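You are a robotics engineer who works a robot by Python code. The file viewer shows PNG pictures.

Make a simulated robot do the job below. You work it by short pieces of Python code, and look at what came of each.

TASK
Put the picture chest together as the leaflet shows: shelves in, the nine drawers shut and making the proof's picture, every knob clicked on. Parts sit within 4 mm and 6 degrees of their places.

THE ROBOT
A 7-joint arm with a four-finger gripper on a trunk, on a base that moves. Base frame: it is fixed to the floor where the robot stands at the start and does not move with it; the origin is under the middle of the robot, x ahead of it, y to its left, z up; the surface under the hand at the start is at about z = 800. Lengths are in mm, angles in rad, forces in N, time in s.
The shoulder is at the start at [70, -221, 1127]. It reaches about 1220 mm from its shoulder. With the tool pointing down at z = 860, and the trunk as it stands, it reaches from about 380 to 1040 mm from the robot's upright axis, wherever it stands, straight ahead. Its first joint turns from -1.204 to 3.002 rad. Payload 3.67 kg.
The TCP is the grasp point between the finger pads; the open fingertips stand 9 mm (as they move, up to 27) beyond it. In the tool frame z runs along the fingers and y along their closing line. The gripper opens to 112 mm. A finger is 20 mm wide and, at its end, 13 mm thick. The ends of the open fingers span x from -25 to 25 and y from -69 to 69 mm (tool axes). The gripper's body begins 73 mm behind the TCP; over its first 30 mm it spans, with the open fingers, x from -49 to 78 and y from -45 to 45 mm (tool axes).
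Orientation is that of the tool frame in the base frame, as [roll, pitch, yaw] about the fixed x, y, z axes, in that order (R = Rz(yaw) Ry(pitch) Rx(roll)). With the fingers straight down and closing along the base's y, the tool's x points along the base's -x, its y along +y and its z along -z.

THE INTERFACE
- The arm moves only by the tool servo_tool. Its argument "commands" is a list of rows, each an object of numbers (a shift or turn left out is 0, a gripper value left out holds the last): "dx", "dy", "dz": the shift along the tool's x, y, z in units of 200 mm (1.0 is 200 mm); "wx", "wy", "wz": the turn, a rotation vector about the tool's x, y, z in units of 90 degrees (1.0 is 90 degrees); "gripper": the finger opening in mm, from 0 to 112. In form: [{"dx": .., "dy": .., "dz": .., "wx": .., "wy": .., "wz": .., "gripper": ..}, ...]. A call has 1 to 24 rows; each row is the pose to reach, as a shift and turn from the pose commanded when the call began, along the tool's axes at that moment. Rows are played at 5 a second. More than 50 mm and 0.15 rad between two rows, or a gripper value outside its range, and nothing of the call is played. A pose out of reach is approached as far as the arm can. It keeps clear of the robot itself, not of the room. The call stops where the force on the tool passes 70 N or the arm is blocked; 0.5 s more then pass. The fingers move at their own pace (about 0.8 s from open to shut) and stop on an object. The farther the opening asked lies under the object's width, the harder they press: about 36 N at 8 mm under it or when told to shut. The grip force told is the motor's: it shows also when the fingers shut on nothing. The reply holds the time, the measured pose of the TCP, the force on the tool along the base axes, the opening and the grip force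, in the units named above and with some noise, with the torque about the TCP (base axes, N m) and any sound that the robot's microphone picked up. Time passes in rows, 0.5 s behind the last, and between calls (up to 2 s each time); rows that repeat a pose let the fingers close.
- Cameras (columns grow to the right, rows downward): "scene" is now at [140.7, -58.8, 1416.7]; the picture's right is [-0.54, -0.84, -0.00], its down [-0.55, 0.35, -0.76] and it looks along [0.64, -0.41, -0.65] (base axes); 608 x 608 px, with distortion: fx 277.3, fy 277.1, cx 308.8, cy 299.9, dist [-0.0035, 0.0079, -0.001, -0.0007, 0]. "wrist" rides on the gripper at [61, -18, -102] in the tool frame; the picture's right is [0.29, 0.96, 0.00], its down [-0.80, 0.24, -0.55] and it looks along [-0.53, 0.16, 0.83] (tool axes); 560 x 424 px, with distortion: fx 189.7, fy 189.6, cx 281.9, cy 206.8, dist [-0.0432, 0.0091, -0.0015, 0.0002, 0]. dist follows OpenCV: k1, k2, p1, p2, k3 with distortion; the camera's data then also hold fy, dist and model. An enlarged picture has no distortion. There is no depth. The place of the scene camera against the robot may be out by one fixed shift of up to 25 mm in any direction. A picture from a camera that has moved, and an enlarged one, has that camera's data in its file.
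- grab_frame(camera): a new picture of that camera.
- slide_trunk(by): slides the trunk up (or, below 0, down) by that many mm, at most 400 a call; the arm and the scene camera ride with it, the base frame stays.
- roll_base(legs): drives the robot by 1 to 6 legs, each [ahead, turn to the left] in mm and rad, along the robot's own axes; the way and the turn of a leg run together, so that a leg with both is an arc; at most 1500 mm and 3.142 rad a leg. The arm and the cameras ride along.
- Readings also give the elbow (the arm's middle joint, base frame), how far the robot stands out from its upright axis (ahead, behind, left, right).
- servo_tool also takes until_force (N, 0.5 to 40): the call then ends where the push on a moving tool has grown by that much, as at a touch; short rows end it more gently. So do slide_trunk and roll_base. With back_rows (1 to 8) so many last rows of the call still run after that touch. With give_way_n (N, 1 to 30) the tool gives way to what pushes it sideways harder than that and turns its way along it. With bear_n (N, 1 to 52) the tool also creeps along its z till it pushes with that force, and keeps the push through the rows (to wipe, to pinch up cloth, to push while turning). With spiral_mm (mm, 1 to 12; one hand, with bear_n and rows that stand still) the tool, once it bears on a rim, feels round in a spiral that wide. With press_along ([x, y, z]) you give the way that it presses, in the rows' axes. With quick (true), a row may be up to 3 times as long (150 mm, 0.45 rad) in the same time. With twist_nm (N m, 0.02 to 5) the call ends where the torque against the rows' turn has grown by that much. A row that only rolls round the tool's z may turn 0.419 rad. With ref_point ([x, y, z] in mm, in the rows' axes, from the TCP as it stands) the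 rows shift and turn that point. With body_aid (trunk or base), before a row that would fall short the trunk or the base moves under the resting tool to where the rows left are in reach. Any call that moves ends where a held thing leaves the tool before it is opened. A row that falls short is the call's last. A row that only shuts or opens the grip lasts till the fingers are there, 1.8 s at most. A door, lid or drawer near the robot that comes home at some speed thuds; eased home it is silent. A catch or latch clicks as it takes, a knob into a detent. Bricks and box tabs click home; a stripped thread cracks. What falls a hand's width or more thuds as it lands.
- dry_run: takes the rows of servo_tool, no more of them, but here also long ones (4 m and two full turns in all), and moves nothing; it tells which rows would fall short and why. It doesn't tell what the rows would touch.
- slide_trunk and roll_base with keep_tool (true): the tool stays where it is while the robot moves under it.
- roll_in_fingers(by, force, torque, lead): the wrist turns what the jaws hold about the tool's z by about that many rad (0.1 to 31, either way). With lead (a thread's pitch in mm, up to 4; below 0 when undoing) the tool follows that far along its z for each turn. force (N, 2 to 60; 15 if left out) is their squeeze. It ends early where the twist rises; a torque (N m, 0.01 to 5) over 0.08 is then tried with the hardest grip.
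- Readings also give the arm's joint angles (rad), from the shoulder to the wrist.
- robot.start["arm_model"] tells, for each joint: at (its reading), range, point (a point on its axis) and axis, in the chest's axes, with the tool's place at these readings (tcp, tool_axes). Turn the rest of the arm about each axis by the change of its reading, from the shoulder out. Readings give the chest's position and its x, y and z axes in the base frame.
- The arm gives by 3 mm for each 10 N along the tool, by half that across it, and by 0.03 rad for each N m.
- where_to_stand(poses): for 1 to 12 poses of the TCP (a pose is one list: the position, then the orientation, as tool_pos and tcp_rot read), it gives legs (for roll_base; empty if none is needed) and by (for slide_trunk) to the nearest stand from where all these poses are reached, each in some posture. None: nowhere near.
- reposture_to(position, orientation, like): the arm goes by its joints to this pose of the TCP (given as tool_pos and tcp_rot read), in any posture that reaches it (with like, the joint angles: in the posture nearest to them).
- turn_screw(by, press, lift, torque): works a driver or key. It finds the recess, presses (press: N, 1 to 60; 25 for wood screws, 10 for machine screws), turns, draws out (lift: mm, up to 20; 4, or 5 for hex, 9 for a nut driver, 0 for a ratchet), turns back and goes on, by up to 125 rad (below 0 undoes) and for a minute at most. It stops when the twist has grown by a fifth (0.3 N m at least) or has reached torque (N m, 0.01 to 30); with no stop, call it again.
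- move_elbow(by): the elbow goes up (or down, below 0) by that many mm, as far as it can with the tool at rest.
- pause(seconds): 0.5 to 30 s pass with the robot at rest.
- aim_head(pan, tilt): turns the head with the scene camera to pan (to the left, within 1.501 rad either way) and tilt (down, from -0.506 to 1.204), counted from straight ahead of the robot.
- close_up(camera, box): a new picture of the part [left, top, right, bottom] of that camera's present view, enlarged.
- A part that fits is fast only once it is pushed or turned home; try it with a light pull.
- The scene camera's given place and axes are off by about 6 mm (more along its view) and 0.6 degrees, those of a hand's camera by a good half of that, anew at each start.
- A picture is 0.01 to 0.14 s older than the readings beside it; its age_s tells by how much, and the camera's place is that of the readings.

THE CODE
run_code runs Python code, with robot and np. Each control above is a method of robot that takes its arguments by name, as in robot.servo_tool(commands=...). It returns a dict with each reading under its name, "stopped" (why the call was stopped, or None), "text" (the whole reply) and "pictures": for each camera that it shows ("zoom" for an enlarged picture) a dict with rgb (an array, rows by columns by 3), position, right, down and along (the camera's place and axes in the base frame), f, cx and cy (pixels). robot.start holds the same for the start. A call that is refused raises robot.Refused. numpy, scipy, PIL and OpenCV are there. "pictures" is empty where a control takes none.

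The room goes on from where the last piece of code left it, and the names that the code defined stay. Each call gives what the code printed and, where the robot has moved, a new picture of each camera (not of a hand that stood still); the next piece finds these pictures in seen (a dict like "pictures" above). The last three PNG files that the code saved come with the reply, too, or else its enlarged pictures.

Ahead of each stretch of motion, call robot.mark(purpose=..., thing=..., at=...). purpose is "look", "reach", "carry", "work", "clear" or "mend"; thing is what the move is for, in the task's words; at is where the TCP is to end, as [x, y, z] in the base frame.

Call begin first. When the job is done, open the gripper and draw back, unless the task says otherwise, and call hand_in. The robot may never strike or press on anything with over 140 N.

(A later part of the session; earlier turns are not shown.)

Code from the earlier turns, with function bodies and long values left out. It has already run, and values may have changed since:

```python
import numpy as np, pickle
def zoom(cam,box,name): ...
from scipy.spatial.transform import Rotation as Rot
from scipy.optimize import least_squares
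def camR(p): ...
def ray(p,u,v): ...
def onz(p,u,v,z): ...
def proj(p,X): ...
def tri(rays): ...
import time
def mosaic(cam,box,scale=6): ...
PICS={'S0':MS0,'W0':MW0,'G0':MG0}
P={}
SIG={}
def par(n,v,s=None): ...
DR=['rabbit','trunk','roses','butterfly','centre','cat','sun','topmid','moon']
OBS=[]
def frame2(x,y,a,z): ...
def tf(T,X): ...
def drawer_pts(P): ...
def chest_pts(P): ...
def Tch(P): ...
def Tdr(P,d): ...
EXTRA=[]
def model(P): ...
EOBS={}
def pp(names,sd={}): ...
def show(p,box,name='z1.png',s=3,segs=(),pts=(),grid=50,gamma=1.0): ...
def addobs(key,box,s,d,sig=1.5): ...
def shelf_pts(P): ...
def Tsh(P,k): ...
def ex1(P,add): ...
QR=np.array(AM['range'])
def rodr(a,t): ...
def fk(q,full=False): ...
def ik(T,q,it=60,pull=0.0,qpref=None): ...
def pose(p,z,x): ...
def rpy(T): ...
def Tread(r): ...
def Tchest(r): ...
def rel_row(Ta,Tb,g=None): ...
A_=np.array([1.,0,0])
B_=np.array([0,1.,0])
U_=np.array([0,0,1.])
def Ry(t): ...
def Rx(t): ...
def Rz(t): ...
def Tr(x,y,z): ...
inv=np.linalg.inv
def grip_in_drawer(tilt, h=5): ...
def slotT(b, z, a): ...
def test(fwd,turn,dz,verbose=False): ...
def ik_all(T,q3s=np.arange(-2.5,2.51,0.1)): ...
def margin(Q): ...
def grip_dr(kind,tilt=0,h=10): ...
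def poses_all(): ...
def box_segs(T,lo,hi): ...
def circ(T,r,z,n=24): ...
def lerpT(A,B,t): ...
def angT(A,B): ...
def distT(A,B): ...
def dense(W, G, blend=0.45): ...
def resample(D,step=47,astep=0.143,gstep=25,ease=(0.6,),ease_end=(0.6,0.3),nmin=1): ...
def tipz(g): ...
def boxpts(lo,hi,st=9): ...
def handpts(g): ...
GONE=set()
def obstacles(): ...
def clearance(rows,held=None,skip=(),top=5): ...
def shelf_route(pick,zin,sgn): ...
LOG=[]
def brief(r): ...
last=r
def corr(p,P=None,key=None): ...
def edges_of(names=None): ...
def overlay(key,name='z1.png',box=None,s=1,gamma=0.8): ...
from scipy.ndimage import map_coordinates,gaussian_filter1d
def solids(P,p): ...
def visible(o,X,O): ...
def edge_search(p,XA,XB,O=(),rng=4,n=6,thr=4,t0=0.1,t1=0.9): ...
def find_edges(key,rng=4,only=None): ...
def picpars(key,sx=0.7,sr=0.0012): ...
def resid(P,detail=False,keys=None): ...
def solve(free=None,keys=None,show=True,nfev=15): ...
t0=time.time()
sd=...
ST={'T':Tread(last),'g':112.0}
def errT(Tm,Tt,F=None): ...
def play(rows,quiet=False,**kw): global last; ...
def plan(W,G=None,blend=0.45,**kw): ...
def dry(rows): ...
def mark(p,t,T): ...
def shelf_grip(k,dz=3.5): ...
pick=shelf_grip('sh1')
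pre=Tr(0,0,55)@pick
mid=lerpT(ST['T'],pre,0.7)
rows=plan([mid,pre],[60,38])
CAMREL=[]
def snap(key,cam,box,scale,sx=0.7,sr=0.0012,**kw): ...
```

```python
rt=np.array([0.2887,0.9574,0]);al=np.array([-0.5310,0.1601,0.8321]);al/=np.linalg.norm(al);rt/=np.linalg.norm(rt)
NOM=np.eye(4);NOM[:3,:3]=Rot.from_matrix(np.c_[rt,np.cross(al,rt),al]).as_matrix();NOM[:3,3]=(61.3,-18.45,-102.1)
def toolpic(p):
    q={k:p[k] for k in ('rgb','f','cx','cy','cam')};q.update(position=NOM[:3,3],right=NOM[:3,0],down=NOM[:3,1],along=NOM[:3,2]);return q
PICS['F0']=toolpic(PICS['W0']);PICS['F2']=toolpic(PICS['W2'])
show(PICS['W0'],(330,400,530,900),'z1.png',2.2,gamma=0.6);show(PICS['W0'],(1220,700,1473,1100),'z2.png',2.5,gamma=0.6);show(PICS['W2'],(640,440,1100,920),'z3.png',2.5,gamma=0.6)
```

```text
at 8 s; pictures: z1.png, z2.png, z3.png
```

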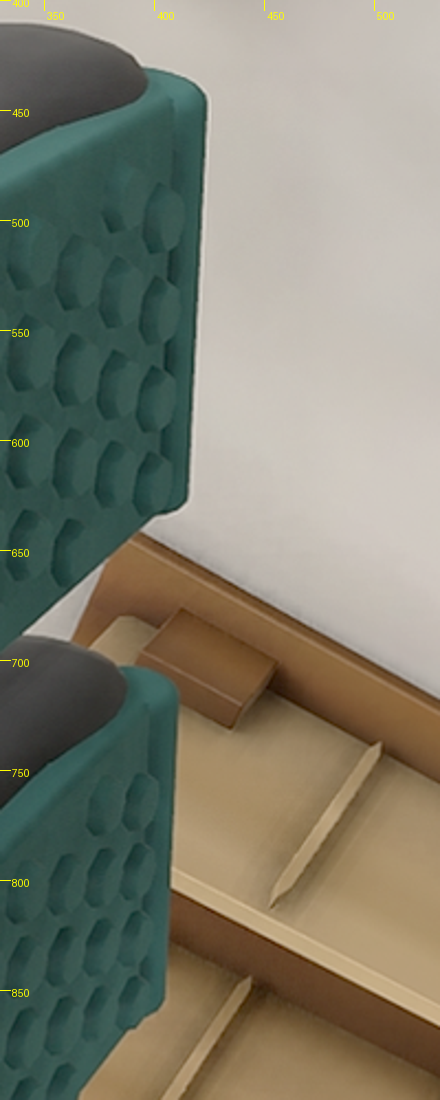

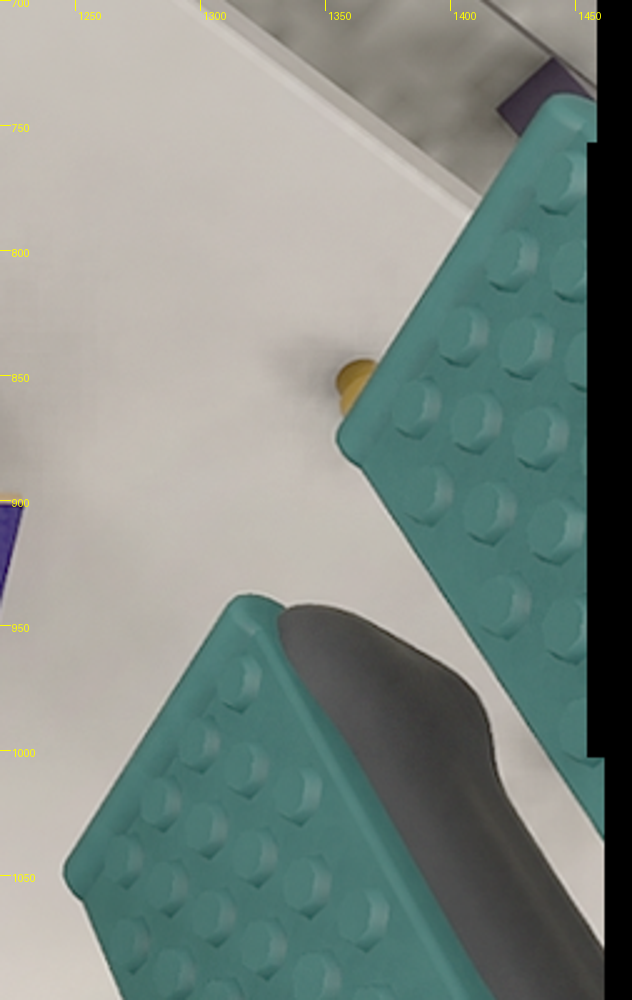

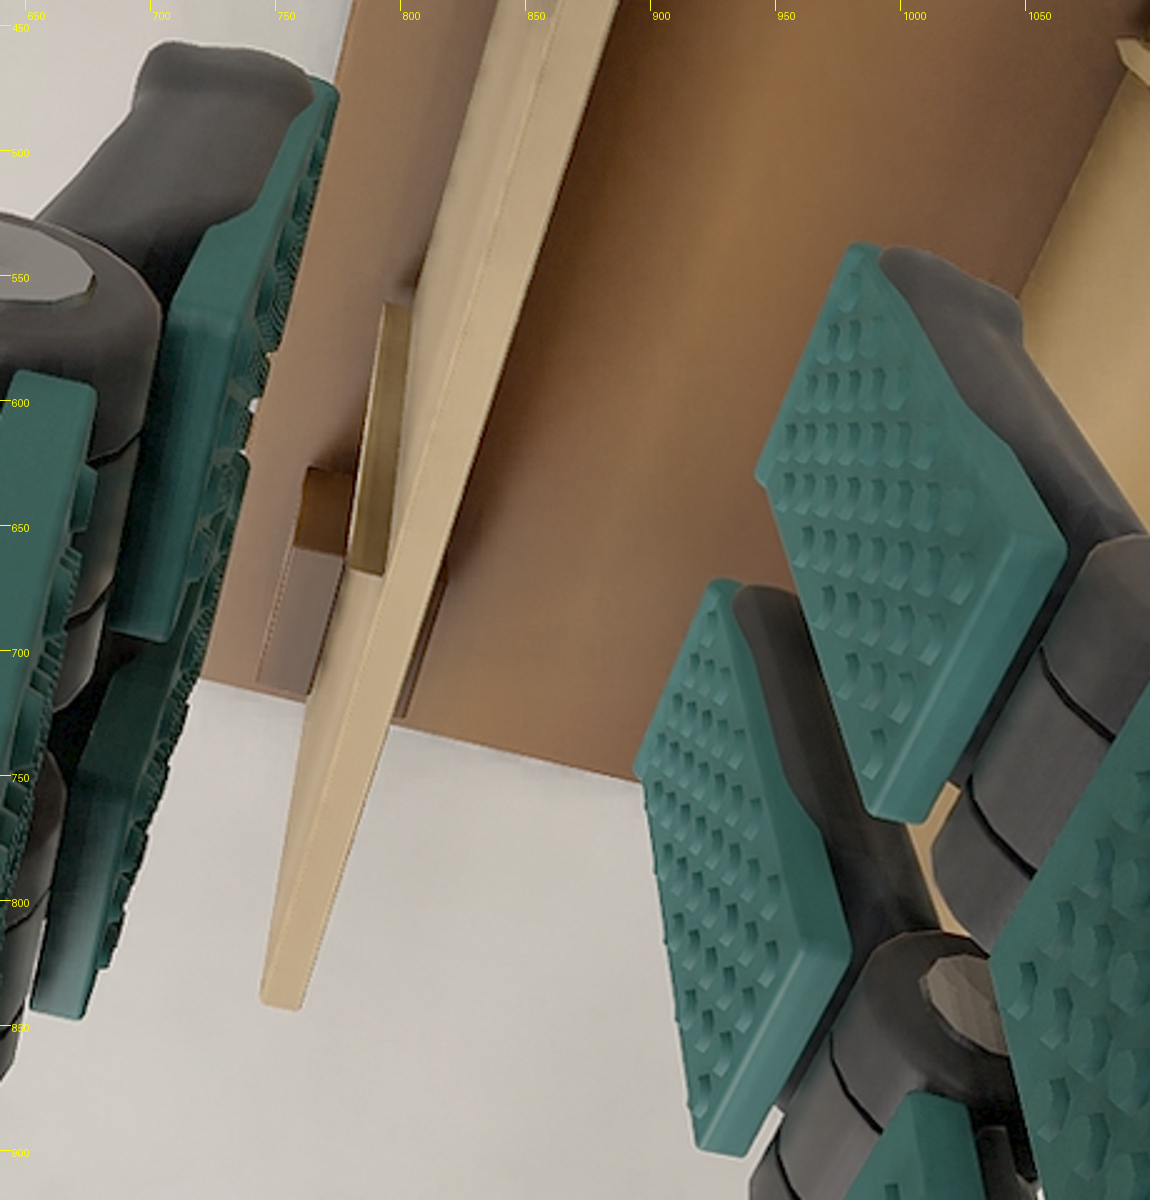

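```python
par('padw',9.5,0.5);par('pady',0.0,0.4);par('tip112',9,0.5);par('tip38',26.5,2)
def ex2(P,add):
    o={}
    for nm,g in (('112',112.3),('38',38.3)):
        for s,L in ((-1,'L'),(1,'R')):
            for i,x in enumerate((15+P['padw'],15-P['padw'],-15+P['padw'],-15-P['padw'])): o[f'{nm}{L}{i}']=(x,s*(g/2+P['pady']),P['tip'+nm])
    add('pad',np.eye(4),o)
EXTRA[:]=[ex1,ex2]
addobs('F0',(330,400),2.2,{'pad.112L0':(208,88),'pad.112L1':(187,512),'pad.112L2':(179,678),'pad.112L3':(162,1008)},3)
addobs('F0',(1220,700),2.5,{'pad.112R0':(549,90),'pad.112R1':(333,437),'pad.112R2':(232,593),'pad.112R3':(61,870)},3)
addobs('F2',(640,440),2.5,{'pad.38L0':(340,88),'pad.38L2':(249,452),'pad.38R0':(851,242),'pad.38R1':(754,474),'pad.38R2':(711,579),'pad.38R3':(634,769)},2)
addobs('W2',(640,440),2.5,{'sh1.tnR':(261,1003),'sh1.tfR':(300,1008)},1.5)
addobs('W2',(0,0),1,{'sh1.tnL':(975,76),'sh1.tfL':(999,83),'sh2.tfL':(1393,253),'sh2.tnL':(1376,244),'centre.BR':(39,321),'centre.BL':(287,221)},2.5)
sd=solve()
for rng in (3,2.5):
    for k in PICS:
        if k[0]!='F': find_edges(k,rng)
    sd=solve()
CAMP=[f'{c}{t}{i}' for c in 'sw' for t in 'tr' for i in range(3)]
pp(CAMP+['padw','pady','tip112','tip38','zt','ch_x','ch_y','ch_a','sl','sdp','sth','rackh','rs','rh','lo','g1','g2','flz','fw','fh','D']+[n for n in P if n.startswith(('sh','W2'))],sd)
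for l,r in resid(P,True):
    if l[0][0]=='F': print(l,r)
overlay('W2',box=(600,0,1478,900),s=1.3)
```

```text
rms 0.425 1769
rms 0.45 1831
rms 0.419 1832
st0=0.4413(1.7); st1=-7.82(1.3); st2=15.8(1.7); sr0=-0.01427(0.0013); sr1=-0.000389(0.0018); sr2=-0.001778(0.0015); wt0=0.2937(0.23); wt1=0.398(0.33); wt2=-0.3524(0.63); wr0=-0.001755(0.0012); wr1=0.004103(0.0014); wr2=0.003486(0.0016); padw=10.0(0.13); pady=0.2165(0.19); tip112=9.019(0.48); tip38=26.4(0.67); zt=798.7(1.2); ch_x=817.5(1.1); ch_y=-381.2(0.94); ch_a=-0.3249(0.0023); sl=92.0(0.24); sdp=77.5(1.3); sth=4.868(0.11); rackh=6.163(1.2); rs=30.0(0.2); rh=2.261(0.59); lo=93.0(0.24); g1=133.6(0.59); g2=180.7(0.62); flz=88.4(0.49); fw=29.3(0.074); fh=22.8(0.065); D=77.9(0.21); sh1_x=687.9(0.63); sh1_y=-717.8(0.61); sh1_a=-0.3259(0.0022); sh1_l=0.0006413(0.0035); sh2_x=763.8(0.79); sh2_y=-743.4(0.71); sh2_a=-0.3241(0.0031); sh2_l=0.001199(0.0078); W2_x0=0.3455(0.62); W2_r0=-0.0005652(0.0011); W2_x1=-0.7047(0.56); W2_r1=0.0002802(0.0011); W2_x2=0.4238(0.59); W2_r2=0.0005269(0.00091)
('F0', 'pad.112L0') [-0.19 -0.34]
('F0', 'pad.112L1') [-0.05 -1.56]
('F0', 'pad.112L2') [-0.15  0.34]
('F0', 'pad.112L3') [ 0.1  -1.48]
('F0', 'pad.112R0') [0.27 0.3 ]
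('F0', 'pad.112R1') [-0.34  0.55]
('F0', 'pad.112R2') [0.26 0.11]
('F0', 'pad.112R3') [-0.26  0.05]
('F2', 'pad.38L0') [ 0.07 -0.06]
('F2', 'pad.38L2') [0.39 1.16]
('F2', 'pad.38R0') [-0.18 -0.19]
('F2', 'pad.38R1') [-0.24  0.29]
('F2', 'pad.38R2') [-0.22 -0.04]
('F2', 'pad.38R3') [-0.46 -0.37]
at 8 s; pictures: z1.png
```

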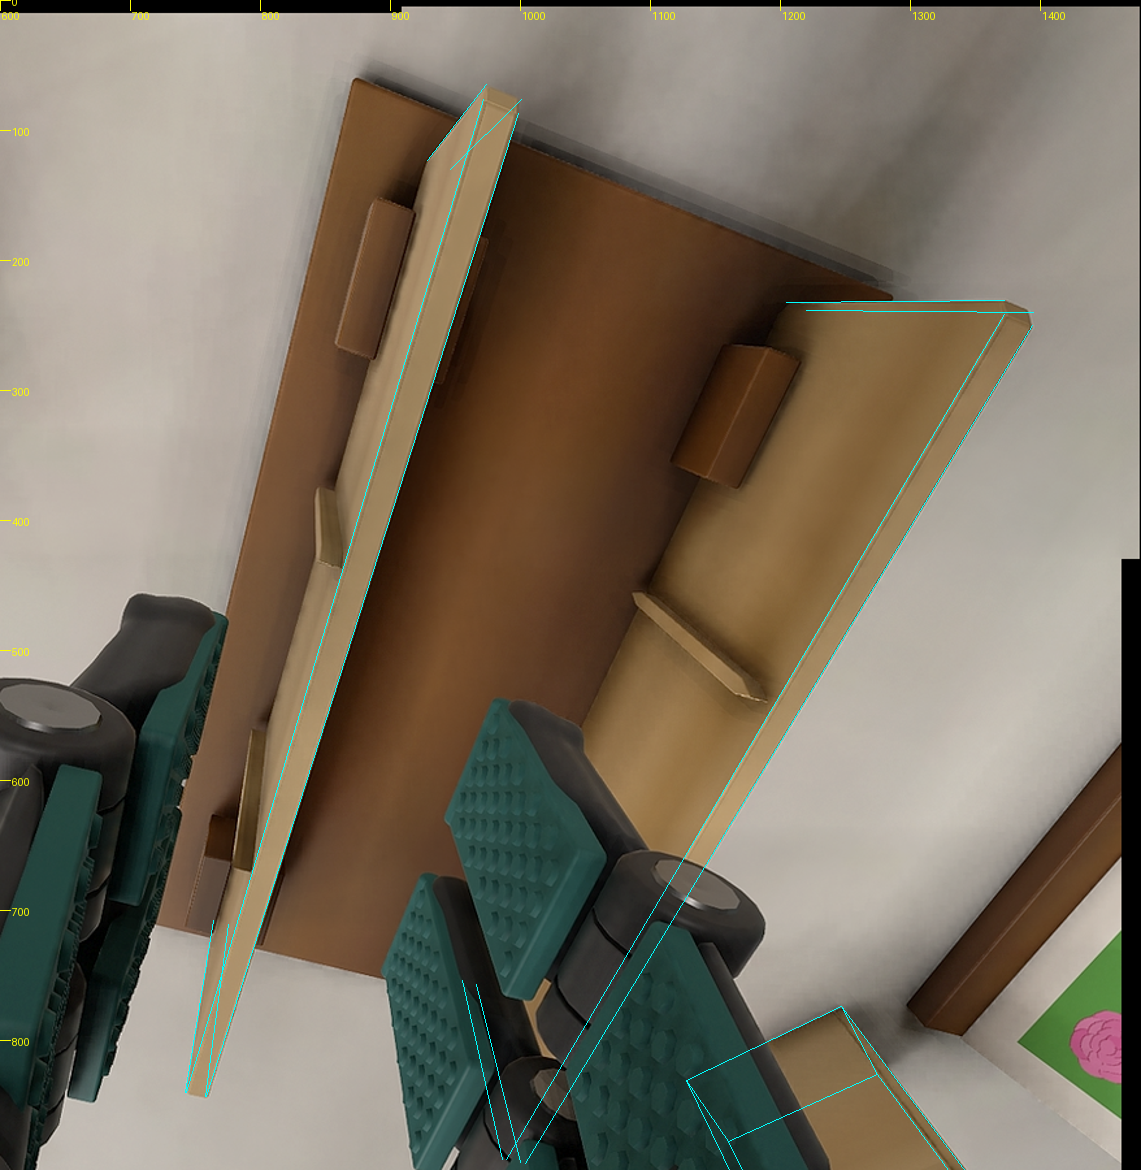

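```python
def Tcam(p): T=np.eye(4);T[:3,:3]=camR(p);T[:3,3]=p['position'];return T
def Tvis(key): return Tcam(corr(PICS[key],P,key))@inv(Tcam(corr(PICS['F0'],P)))
Tv=Tvis('W2');Tc=Tch(P);print('vis-cmd',errT(Tv,ST['T'],Tc),'vis-read',errT(Tv,Tread(last),Tc))
pick=shelf_grip('sh1',-0.6)
heldS=boxpts((-92,-5,-0.6),(92,2.5,77.4))
def shelf_route(pick,zin,sgn,k=1.0):
    Tc=Tch(P);pc=inv(Tc)@pick;W=[Tr(0,0,45)@pick]
    ax=np.array([1,0,-1.])/np.sqrt(2)
    for t,p in ((0.1,(pc[0,3]-12,pc[1,3]+12,190)),(0.33,(-60,-300,225)),(0.62,(-125,-170,225)),(0.9,(-128,-25,zin+30))):
        G=pose([0,0,0],-U_,B_);T1=G.copy();T1[:3,:3]=rodr(ax,sgn*np.pi*t)@G[:3,:3]
        T2=Ry(-np.pi/2*t)@G@Rz(sgn*np.pi*t);T=lerpT(T2,T1,k);T[:3,3]=p;W.append(Tc@T)
    return W+[Tc@pose([-96,0,zin],A_,-B_)]
for sgn in (1,-1):
  for k in (0,0.5,1):
    W=shelf_route(pick,P['g1'],sgn,k)
    rows=resample(dense([pick]+W,[4]*(len(W)+1)),astep=0.147)
    print(sgn,k,len(rows),clearance(rows,heldS,skip=('sh1','rack'),top=4),dry([(pick,4)]+rows),'midz',(inv(Tc)@W[3])[:3,2])
```

```text
vis-cmd (array([-0.  ,  1.02, -1.21]), array([-2.42, -2.6 , -3.24])) vis-read (array([-0.09, -0.88, -0.28]), array([-0.42,  1.  ,  0.39]))
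1 0 26 [((10.9, 25), ('hand', 'cat')), ((14.6, 25), ('held', 'chest')), ((21.9, 13), ('held', 'trunk.peg')), ((26.5, 13), ('held', 'trunk'))] every row is in reach midz [ 0.83  0.   -0.56]
1 0.5 25 [((10.9, 24), ('hand', 'cat')), ((14.6, 24), ('held', 'chest')), ((26.3, 11), ('held', 'trunk.peg')), ((27.7, 23), ('hand', 'cat.peg'))] every row is in reach midz [ 0.81  0.35 -0.48]
1 1 24 [((10.9, 23), ('hand', 'cat')), ((14.6, 23), ('held', 'chest')), ((25.5, 21), ('hand', 'cat.peg')), ((30.4, 10), ('held', 'trunk.peg'))] would fall short: row 24 (row 24: the arm would meet the robot's body; short by 3.0 mm and 2.81 rad; another posture of the arm reaches the last pose; with body_aid the robot looks for a place from which the rows are in reach) midz [ 0.68  0.66 -0.32]
-1 0 26 [((10.9, 25), ('hand', 'cat')), ((11.6, 16), ('held', 'chest')), ((24.8, 15), ('held', 'trunk.peg')), ((25.9, 15), ('held', 'trunk'))] every row is in reach midz [ 0.83  0.   -0.56]
-1 0.5 25 [((7.8, 16), ('held', 'chest')), ((10.9, 24), ('hand', 'cat')), ((30.5, 24), ('hand', 'cat.peg')), ((32.9, 0), ('held', 'table'))] every row is in reach midz [ 0.81 -0.35 -0.48]
-1 1 24 [((8.4, 16), ('held', 'chest')), ((10.9, 23), ('hand', 'cat')), ((30.5, 23), ('hand', 'cat.peg')), ((33.3, 0), ('held', 'table'))] every row is in reach midz [ 0.68 -0.66 -0.32]
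at 8 s; pictures: scene, wrist
```

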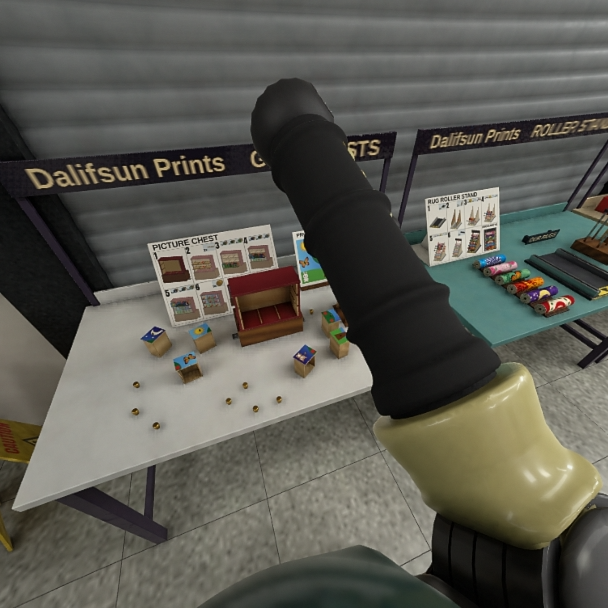

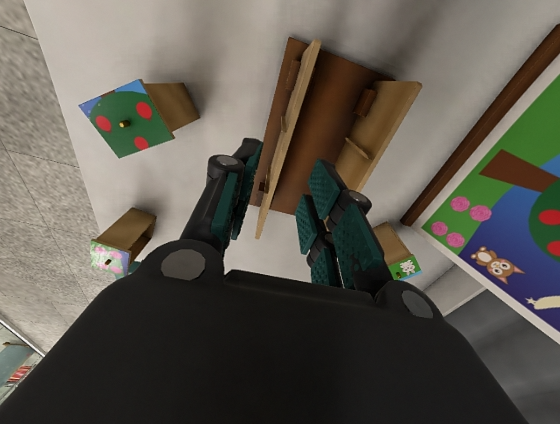

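```python
def simrows(rows,q=None,T0_=None,pull=0.0):
    q=np.array(q if q is not None else last['joint angles'],float);Tb=inv(Tchest(last));out=[];emax=0;prev=T0_ if T0_ is not None else ST['T']
    for T,g in rows:
        for t in (0.5,1): q,e=ik(Tb@lerpT(prev,T,t),q,12,pull)
        prev=T;out.append(q.copy());emax=max(emax,e)
    return np.array(out),emax
T_s=Tread(LOG[1]);pre_=ST['T'];mid=lerpT(T_s,pre_,0.7);mid[2,3]+=25
rw=resample(dense([T_s,mid,pre_],[112,60,38]))
for pull in (0,0.02,0.1): print(pull,simrows(rw,LOG[1]['joint angles'],T_s,pull)[0][-1],last['joint angles'])
for sgn,k in ((1,0),(1,0.5),(-1,0),(-1,0.5),(-1,1)):
    W=shelf_route(pick,P['g1'],sgn,k)
    rows=resample(dense([pick]+W,[4]*(len(W)+1)),astep=0.147)
    Q,e=simrows([(pick,4)]+rows);print(sgn,k,'err',round(e,1),'maxstep',np.abs(np.diff(Q,axis=0)).max(0),'minmargin',margin(Q).min().round(2));print(Q[::5],Q[-1])
```

```text
0 [ 2.04  0.1  -0.82  1.64  0.99 -0.84  0.47] [2.025, 0.08, -0.846, 1.649, 1.037, -0.853, 0.447]
0.02 [ 2.02  0.08 -0.86  1.64  1.05 -0.87  0.44] [2.025, 0.08, -0.846, 1.649, 1.037, -0.853, 0.447]
0.1 [ 2.04  0.1  -0.83  1.64  1.   -0.84  0.46] [2.025, 0.08, -0.846, 1.649, 1.037, -0.853, 0.447]
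1 0 err 119.4 maxstep [0.77 0.73 0.82 0.06 0.16 0.21 0.66] minmargin 0.0
[[ 1.95  0.12 -0.79  1.62  1.08 -0.8   0.43]
 [ 2.21  0.06 -0.82  1.87  1.34 -0.73  0.62]
 [ 2.38  0.09 -0.7   2.16  2.01 -0.65  0.57]
 [ 2.4   0.1  -0.52  2.41  2.67 -1.    0.62]
 [ 2.38  1.16  0.06  2.48  2.86 -1.38 -0.06]
 [ 1.37  1.02  0.98  2.28  2.57 -1.65  0.43]] [ 1.35  1.    0.99  2.26  2.56 -1.66  0.48]
1 0.5 err 0.0 maxstep [0.11 0.06 0.13 0.06 0.13 0.11 0.07] minmargin 0.05
[[ 1.95  0.12 -0.79  1.62  1.08 -0.8   0.43]
 [ 2.2   0.12 -0.84  1.8   1.22 -0.93  0.67]
 [ 2.39  0.23 -0.74  2.06  1.63 -0.92  0.78]
 [ 2.46  0.39 -0.54  2.35  2.23 -1.09  0.68]
 [ 2.16  0.65 -0.02  2.42  2.68 -1.55  0.66]
 [ 1.76  0.68  0.44  2.26  2.82 -1.87  0.89]] [ 1.76  0.68  0.44  2.26  2.82 -1.87  0.89]
-1 0 err 0.0 maxstep [0.14 0.19 0.11 0.07 0.17 0.25 0.25] minmargin 0.03
[[ 1.95  0.12 -0.79  1.62  1.08 -0.8   0.43]
 [ 2.32  0.16 -0.7   1.89  1.14 -0.5  -0.28]
 [ 2.81  0.79 -0.33  2.17  0.84  0.38 -1.06]
 [ 2.73  0.93 -0.19  2.42  0.19  0.89 -1.2 ]
 [ 2.2   0.65  0.09  2.47 -0.05  1.53 -1.43]
 [ 1.91  0.29  0.13  2.28  0.    1.92 -1.75]] [ 1.9   0.27  0.13  2.26  0.01  1.94 -1.78]
-1 0.5 err 0.0 maxstep [0.1  0.12 0.12 0.07 0.14 0.25 0.18] minmargin 0.02
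[[ 1.95  0.12 -0.79  1.62  1.08 -0.8   0.43]
 [ 2.23  0.   -0.76  1.89  1.08 -0.47 -0.09]
 [ 2.56  0.34 -0.33  2.2   0.78  0.48 -0.59]
 [ 2.4   0.2  -0.19  2.44  0.4   1.11 -0.6 ]
 [ 2.08 -0.16 -0.14  2.42  0.46  1.6  -0.78]
 [ 1.85 -0.38 -0.26  2.26  0.5   1.75 -1.07]] [ 1.85 -0.38 -0.26  2.26  0.5   1.75 -1.07]
-1 1 err 0.0 maxstep [0.04 0.07 0.08 0.06 0.08 0.17 0.1 ] minmargin 0.0
[[ 1.95  0.12 -0.79  1.62  1.08 -0.8   0.43]
 [ 2.08 -0.16 -0.87  1.86  0.98 -0.53  0.17]
 [ 2.2  -0.32 -0.61  2.16  0.91  0.19 -0.15]
 [ 2.17 -0.4  -0.32  2.36  0.86  0.95 -0.39]
 [ 1.97 -0.4  -0.19  2.35  0.74  1.57 -0.78]] [ 1.85 -0.4  -0.27  2.26  0.51  1.74 -1.05]
at 8 s; pictures: none, as the robot has not moved
```

```python
for k in (0.5,0.75,1.0,1.3):
    W=shelf_route(pick,P['g1'],1,k)+[Tc@pose([-10,0,P['g1']],A_,-B_)]
    rows=resample(dense([pick]+W,[4]*(len(W)+1),[0.45]*6+[0,0]),astep=0.147)
    Q,e=simrows([(pick,4)]+rows,pull=0.02);print(k,len(rows),'err',round(e,1),'maxstep',np.abs(np.diff(Q,axis=0)).max(0),'minmargin',np.minimum(Q-QR[:,0],QR[:,1]-Q).min(0),Q[-3],Q[-1])
def rebase(key):
    ST['Tc']=ST['T'];ST['T']=Tvis(key)
    ST['off']=ST['T']@inv(ST['Tc'])
def unbase():
    if 'off' in ST: ST['T']=inv(ST.pop('off'))@ST['T']
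rebase('W2')
rows=plan([Tr(0,0,25)@pick,pick],[26,22],step=25)+[(pick,0)]
print(len(rows),clearance(rows[:-1]))
mark('reach','shelf',pick);r=play(rows)
```

```text
0.5 27 err 0.0 maxstep [0.14 0.07 0.17 0.08 0.13 0.11 0.07] minmargin [0.5  0.5  1.73 0.08 0.15 0.21 2.22] [ 1.63  0.86  0.69  2.18  2.71 -1.69  0.69] [ 1.58  0.89  0.8   2.1   2.7  -1.58  0.65]
0.75 26 err 0.0 maxstep [0.15 0.07 0.18 0.08 0.13 0.1  0.07] minmargin [0.51 0.51 1.73 0.11 0.17 0.23 2.15] [ 1.61  0.87  0.72  2.18  2.69 -1.68  0.67] [ 1.56  0.9   0.82  2.1   2.69 -1.58  0.63]
1.0 26 err 0.0 maxstep [0.15 0.07 0.19 0.08 0.13 0.1  0.07] minmargin [0.54 0.51 1.72 0.14 0.17 0.24 2.09] [ 1.59  0.89  0.74  2.18  2.68 -1.67  0.65] [ 1.54  0.91  0.84  2.1   2.68 -1.57  0.62]
1.3 26 err 0.0 maxstep [0.15 0.07 0.19 0.08 0.14 0.12 0.07] minmargin [0.57 0.51 1.7  0.18 0.18 0.25 2.02] [ 1.57  0.9   0.77  2.18  2.67 -1.66  0.63] [ 1.52  0.92  0.87  2.1   2.68 -1.56  0.6 ]
5 [((8.5, 3), ('hand', 'sh1')), ((24.2, 3), ('hand', 'rack')), ((44.3, 3), ('hand', 'sh2')), ((56.2, 3), ('hand', 'table')), ((60.0, 3), ('hand', 'centre'))]
{'clock': 9.7, 'stopped': None, 'tool_pos': [686.9, -717.5, 882.6], 'tcp_rot': [3.141, 0.0, 1.243], 'force': [0.3, 0.3, 0.5], 'moment': [-0.02, 0.0, 0.01], 'grip_width': 5.4, 'grip_force': 34.2, 'joint angles': [1.96, 0.12, -0.794, 1.62, 1.07, -0.796, 0.429], 'trunk travel left (down, up)': [-705.0, 135.0], 'robot x, y, heading': [96.7, -5.2, -0.098]}
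["joints allow a turn about the tool's z of: [2.618, -4.887]"]
  err(abz) [-1.02 -0.05  0.87] mrad [-0.   -0.59 -1.95] F(abz) [0.19 0.38 0.5 ] grip 5.4 34.2
at 10 s; pictures: scene, wrist
```

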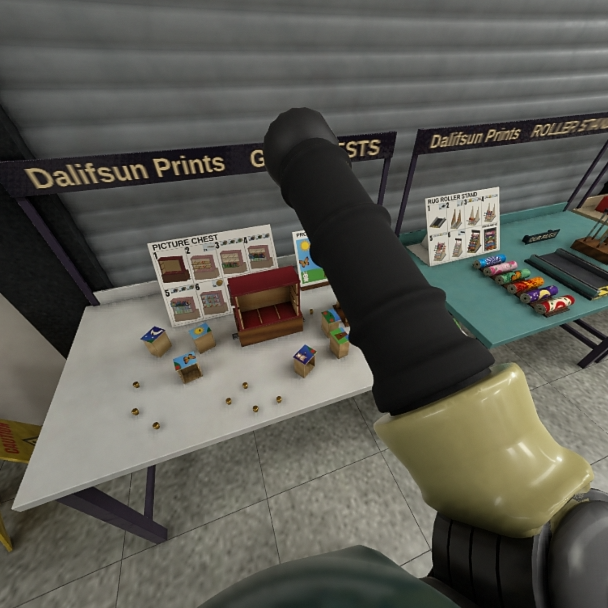

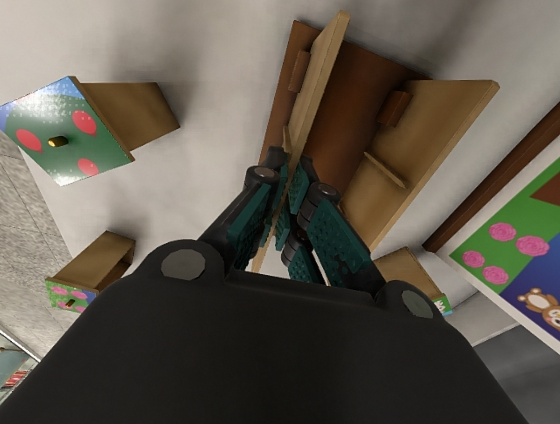

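```python
snap('W3','wrist',[30,0,520,290],4)
find_edges('W3',8,only=('centre','sh2','roses'));solve([n for n in P if n.startswith('W3')],keys=['W3'])
find_edges('W3',3,only=('centre','sh2','roses','rabbit'));sd=solve()
pp(CAMP+['zt','ch_x','ch_y','ch_a']+[n for n in P if n.startswith('W3')],sd)
overlay('W3',box=(700,0,2000,1200),s=1)
HOLD=inv(Tvis('W3'))@Tsh(P,'sh1');print(HOLD,errT(Tvis('W3'),pick,Tc))
unbase();pk=ST['T']
def shelf_route(pick,zin,sgn,k=1.0):
    Tc=Tch(P);pc=inv(Tc)@pick;W=[Tr(0,0,58)@pick]
    ax=np.array([1,0,-1.])/np.sqrt(2)
    for t,p in ((0.1,(pc[0,3]-12,pc[1,3]+12,195)),(0.33,(-60,-300,228)),(0.62,(-125,-170,228)),(0.9,(-128,-25,zin+32))):
        G=pose([0,0,0],-U_,B_);T1=G.copy();T1[:3,:3]=rodr(ax,sgn*np.pi*t)@G[:3,:3]
        T2=Ry(-np.pi/2*t)@G@Rz(sgn*np.pi*t);T=lerpT(T2,T1,k);T[:3,3]=p;W.append(Tc@T)
    return W+[Tc@pose([-97,0,zin],A_,-B_)]
W=shelf_route(pk,P['g1'],1,0.9)
rows=[(Tr(0,0,12)@pk,0)]+resample(dense([Tr(0,0,12)@pk]+W,[0]*7),astep=0.14,ease=(0.5,0.8))
print(len(rows),clearance(rows[2:],heldS,skip=('sh1',)),dry(rows[:22]))
```

```text
cam in tool [  61.91  -16.98 -102.21] [-52.85  16.02  83.37] [29.07 95.67  0.04] fk [  62.73  -18.47 -101.96]
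rms 0.61 125
rms 0.424 1873
st0=0.6476(1.6); st1=-7.926(1.2); st2=15.8(1.5); sr0=-0.01437(0.0013); sr1=-0.0008968(0.0017); sr2=-0.002168(0.0015); wt0=0.3426(0.21); wt1=0.3272(0.33); wt2=-0.2626(0.63); wr0=-0.002471(0.0011); wr1=0.003834(0.0013); wr2=0.002788(0.0015); zt=798.8(0.95); ch_x=817.6(0.91); ch_y=-381.0(0.79); ch_a=-0.3243(0.0023); W3_x0=-0.2654(0.48); W3_r0=-0.0009519(0.001); W3_x1=-0.5199(0.45); W3_r1=0.0008475(0.001); W3_x2=-0.1031(0.48); W3_r2=-0.0005642(0.00081)
[[ 0.    1.    0.    0.16]
 [ 1.   -0.   -0.   -0.14]
 [-0.    0.   -1.    0.07]
 [ 0.    0.    0.    1.  ]] (array([0.29, 0.16, 0.75]), array([ 1.47,  1.11, -0.38]))
27 [((11.1, 24), ('hand', 'cat')), ((15.6, 24), ('held', 'chest')), ((26.9, 22), ('hand', 'cat.peg')), ((33.8, 10), ('held', 'trunk.peg')), ((37.6, 5), ('held', 'centre'))] every row is in reach
at 10 s; pictures: scene, wrist, z1.png
```

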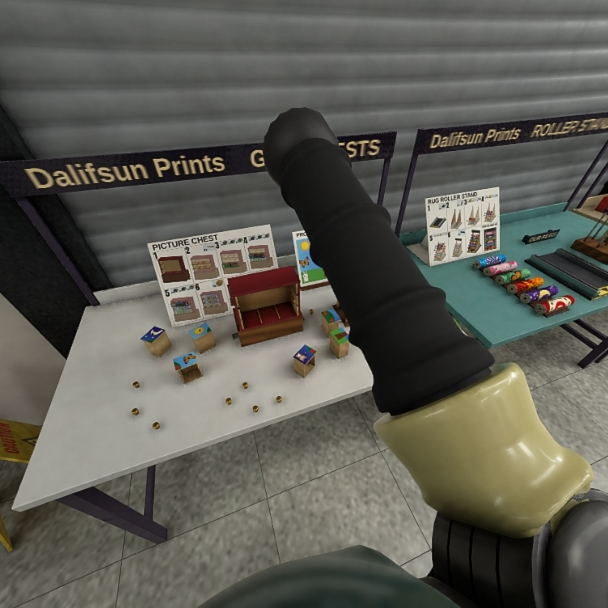

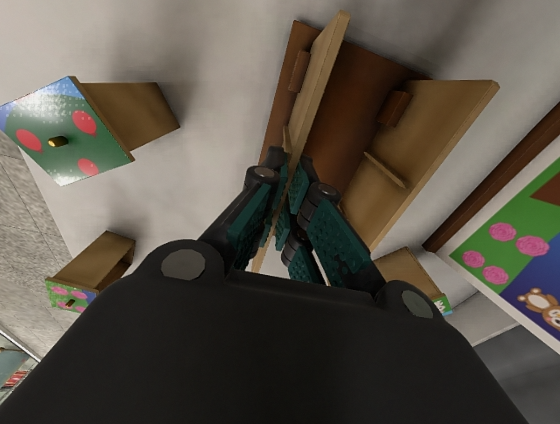

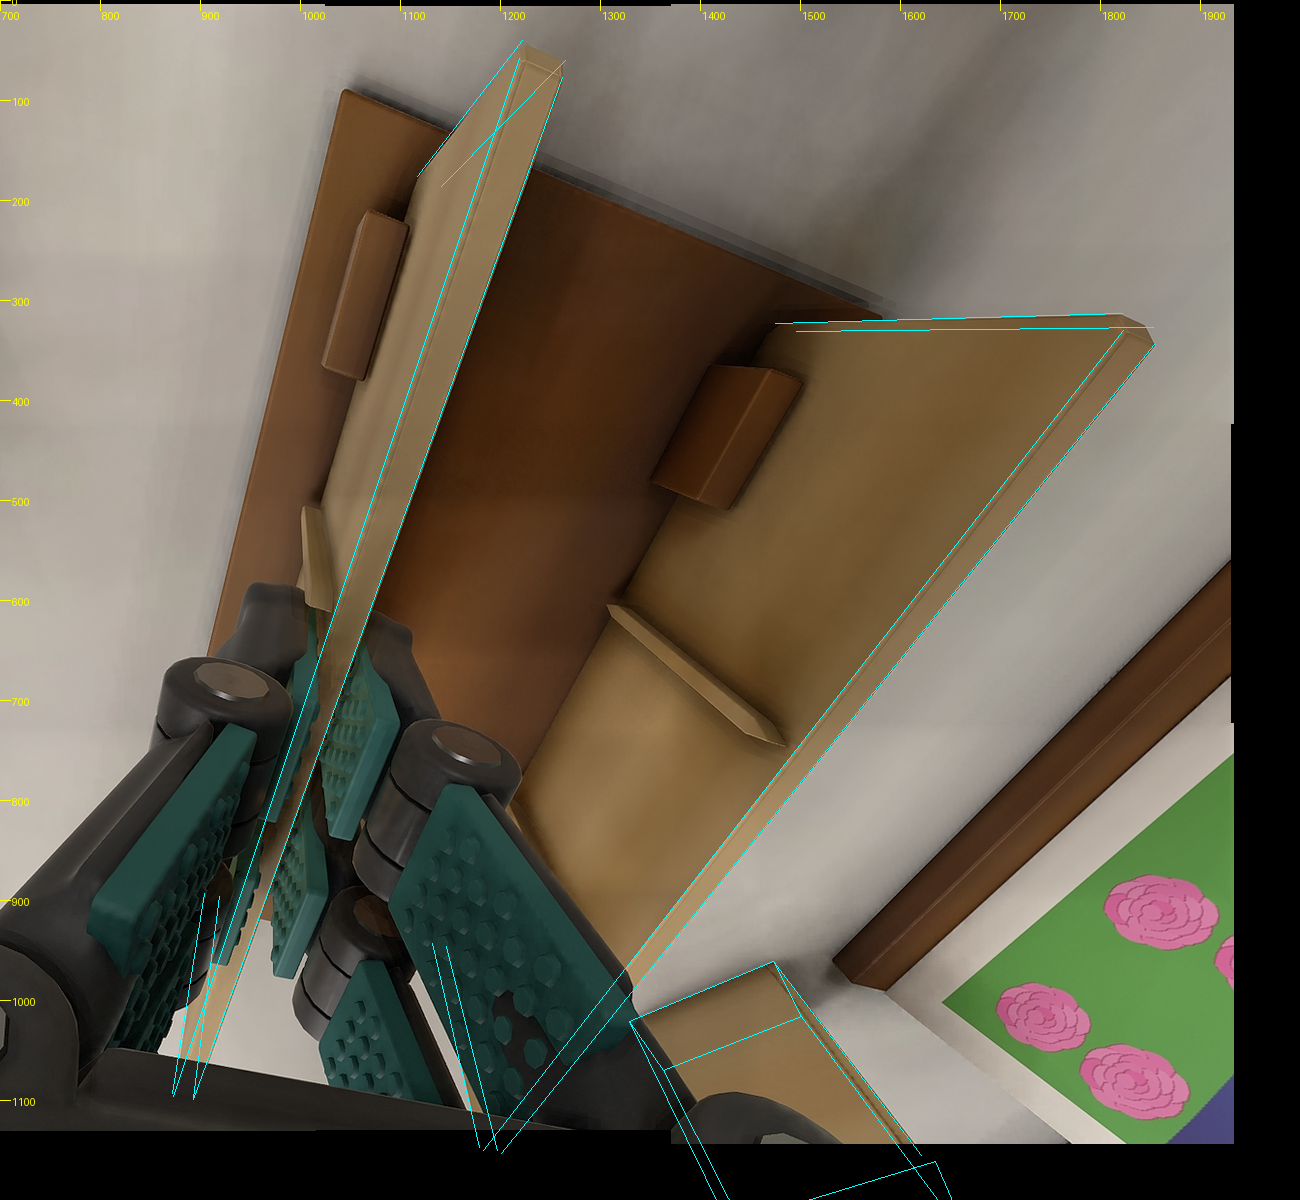

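```python
def safe_play(rows,**kw):
    t=dry(rows)
    if t!='every row is in reach': print('DRY:',t);raise RuntimeError(t)
    return play(rows,**kw)
print([round(np.degrees(angT(pk,T))) for T,g in rows[:6]],[round(T[2,3]-pk[2,3]) for T,g in rows[:6]])
mark('carry','shelf',rows[-1][0])
r=safe_play(rows[:4],quiet=True);GONE.add('sh1')
assert r['grip_width']>3 and not r['stopped']
r=safe_play(rows[4:])
```

```text
[0, 0, 4, 12, 19, 27] [12, 35, 68, 92, 107, 117]
  err(abz) [ 0.28 -0.15 -0.87] mrad [ 0.52 -1.63  2.24] F(abz) [ 0.19 -0.25 -1.2 ] grip 5.4 34.3
{'clock': 16.0, 'stopped': None, 'tool_pos': [725.5, -349.9, 931.8], 'tcp_rot': [-1.572, 0.001, -1.893], 'force': [-0.1, -0.8, 0.0], 'moment': [0.03, 0.07, 0.05], 'grip_width': 5.4, 'grip_force': 33.8, 'joint angles': [1.649, 0.836, 0.623, 2.269, 2.698, -1.794, 0.7], 'trunk travel left (down, up)': [-705.0, 135.0], 'robot x, y, heading': [96.7, -5.2, -0.098]}
["joints allow a turn about the tool's z of: [2.618, -3.84]"]
  err(abz) [-0.17  0.09 -0.58] mrad [1.   1.2  2.13] F(abz) [ 0.16 -0.79  0.  ] grip 5.4 33.8
at 16 s; pictures: scene, wrist
```

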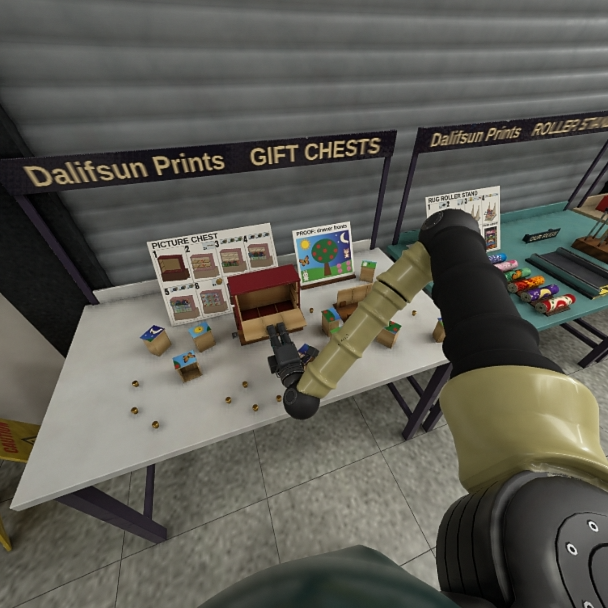

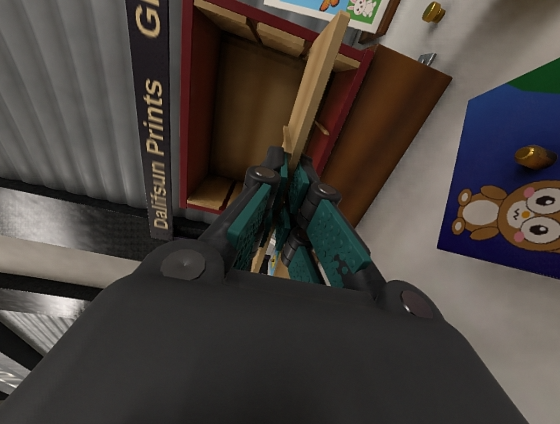

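```python
def T6(P,n): T=np.eye(4);T[:3,:3]=Rot.from_rotvec([P[f'{n}_r{i}'] for i in range(3)]).as_matrix();T[:3,3]=[P[f'{n}_x{i}'] for i in range(3)];return T
def shelf_segs(T):
    o={k:tf(T,v) for k,v in shelf_pts(P).items()}
    return [(o[a],o[b]) for a,b in (('tnL','tnR'),('tfL','tfR'),('bnL','bnR'),('e1nL','e2nL'),('e1nR','e2nR'),('e1fL','e2fL'),('e1fR','e2fR'),('rtL','rbL'),('rtR','rbR'))]
Th=Tread(last)@HOLD
occ=[(Th,(-7,-95,-81),(5,95,3))]
snap('W4','wrist',[165,0,465,230],4.5,occ=occ);snap('S4','scene',[205,250,335,370],6,occ=occ)
def overlay(key,name='z1.png',box=None,s=1,gamma=0.8,extra=(),pts=(),hide=True):
    p=corr(PICS[key],P,key);M=model(P);O=solids(P,p);sg=[]
    for a,b in edges_of()+p.get('edges',[]):
        if a.split('.')[0] in p.get('gone',()): continue
        X=M[a]+np.outer(np.linspace(0,1,9),M[b]-M[a]);v=visible(p['position'],(X[1:]+X[:-1])/2,O) if hide else np.ones(8,bool)
        sg+=[(X[i],X[i+1]) for i in range(8) if v[i]]
    show(p,box or (0,0,p['rgb'].shape[1],p['rgb'].shape[0]),name,s,sg+list(extra),pts=pts,grid=100,gamma=gamma)
M=model(P);lp=[M[k] for k in M if k.startswith(('ch.lg','ch.rib'))]
overlay('W4','z1.png',extra=shelf_segs(Tvis('W4')@HOLD),pts=lp,gamma=0.7);overlay('S4','z2.png',s=1.6,extra=shelf_segs(Tvis('W4')@HOLD),pts=lp)
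```

```text
cam in tool [  60.55  -17.94 -103.15] [-53.06  16.05  83.24] [28.93 95.72 -0.01] fk [  61.4   -16.91 -102.32]
at 16 s; pictures: z1.png, z2.png
```

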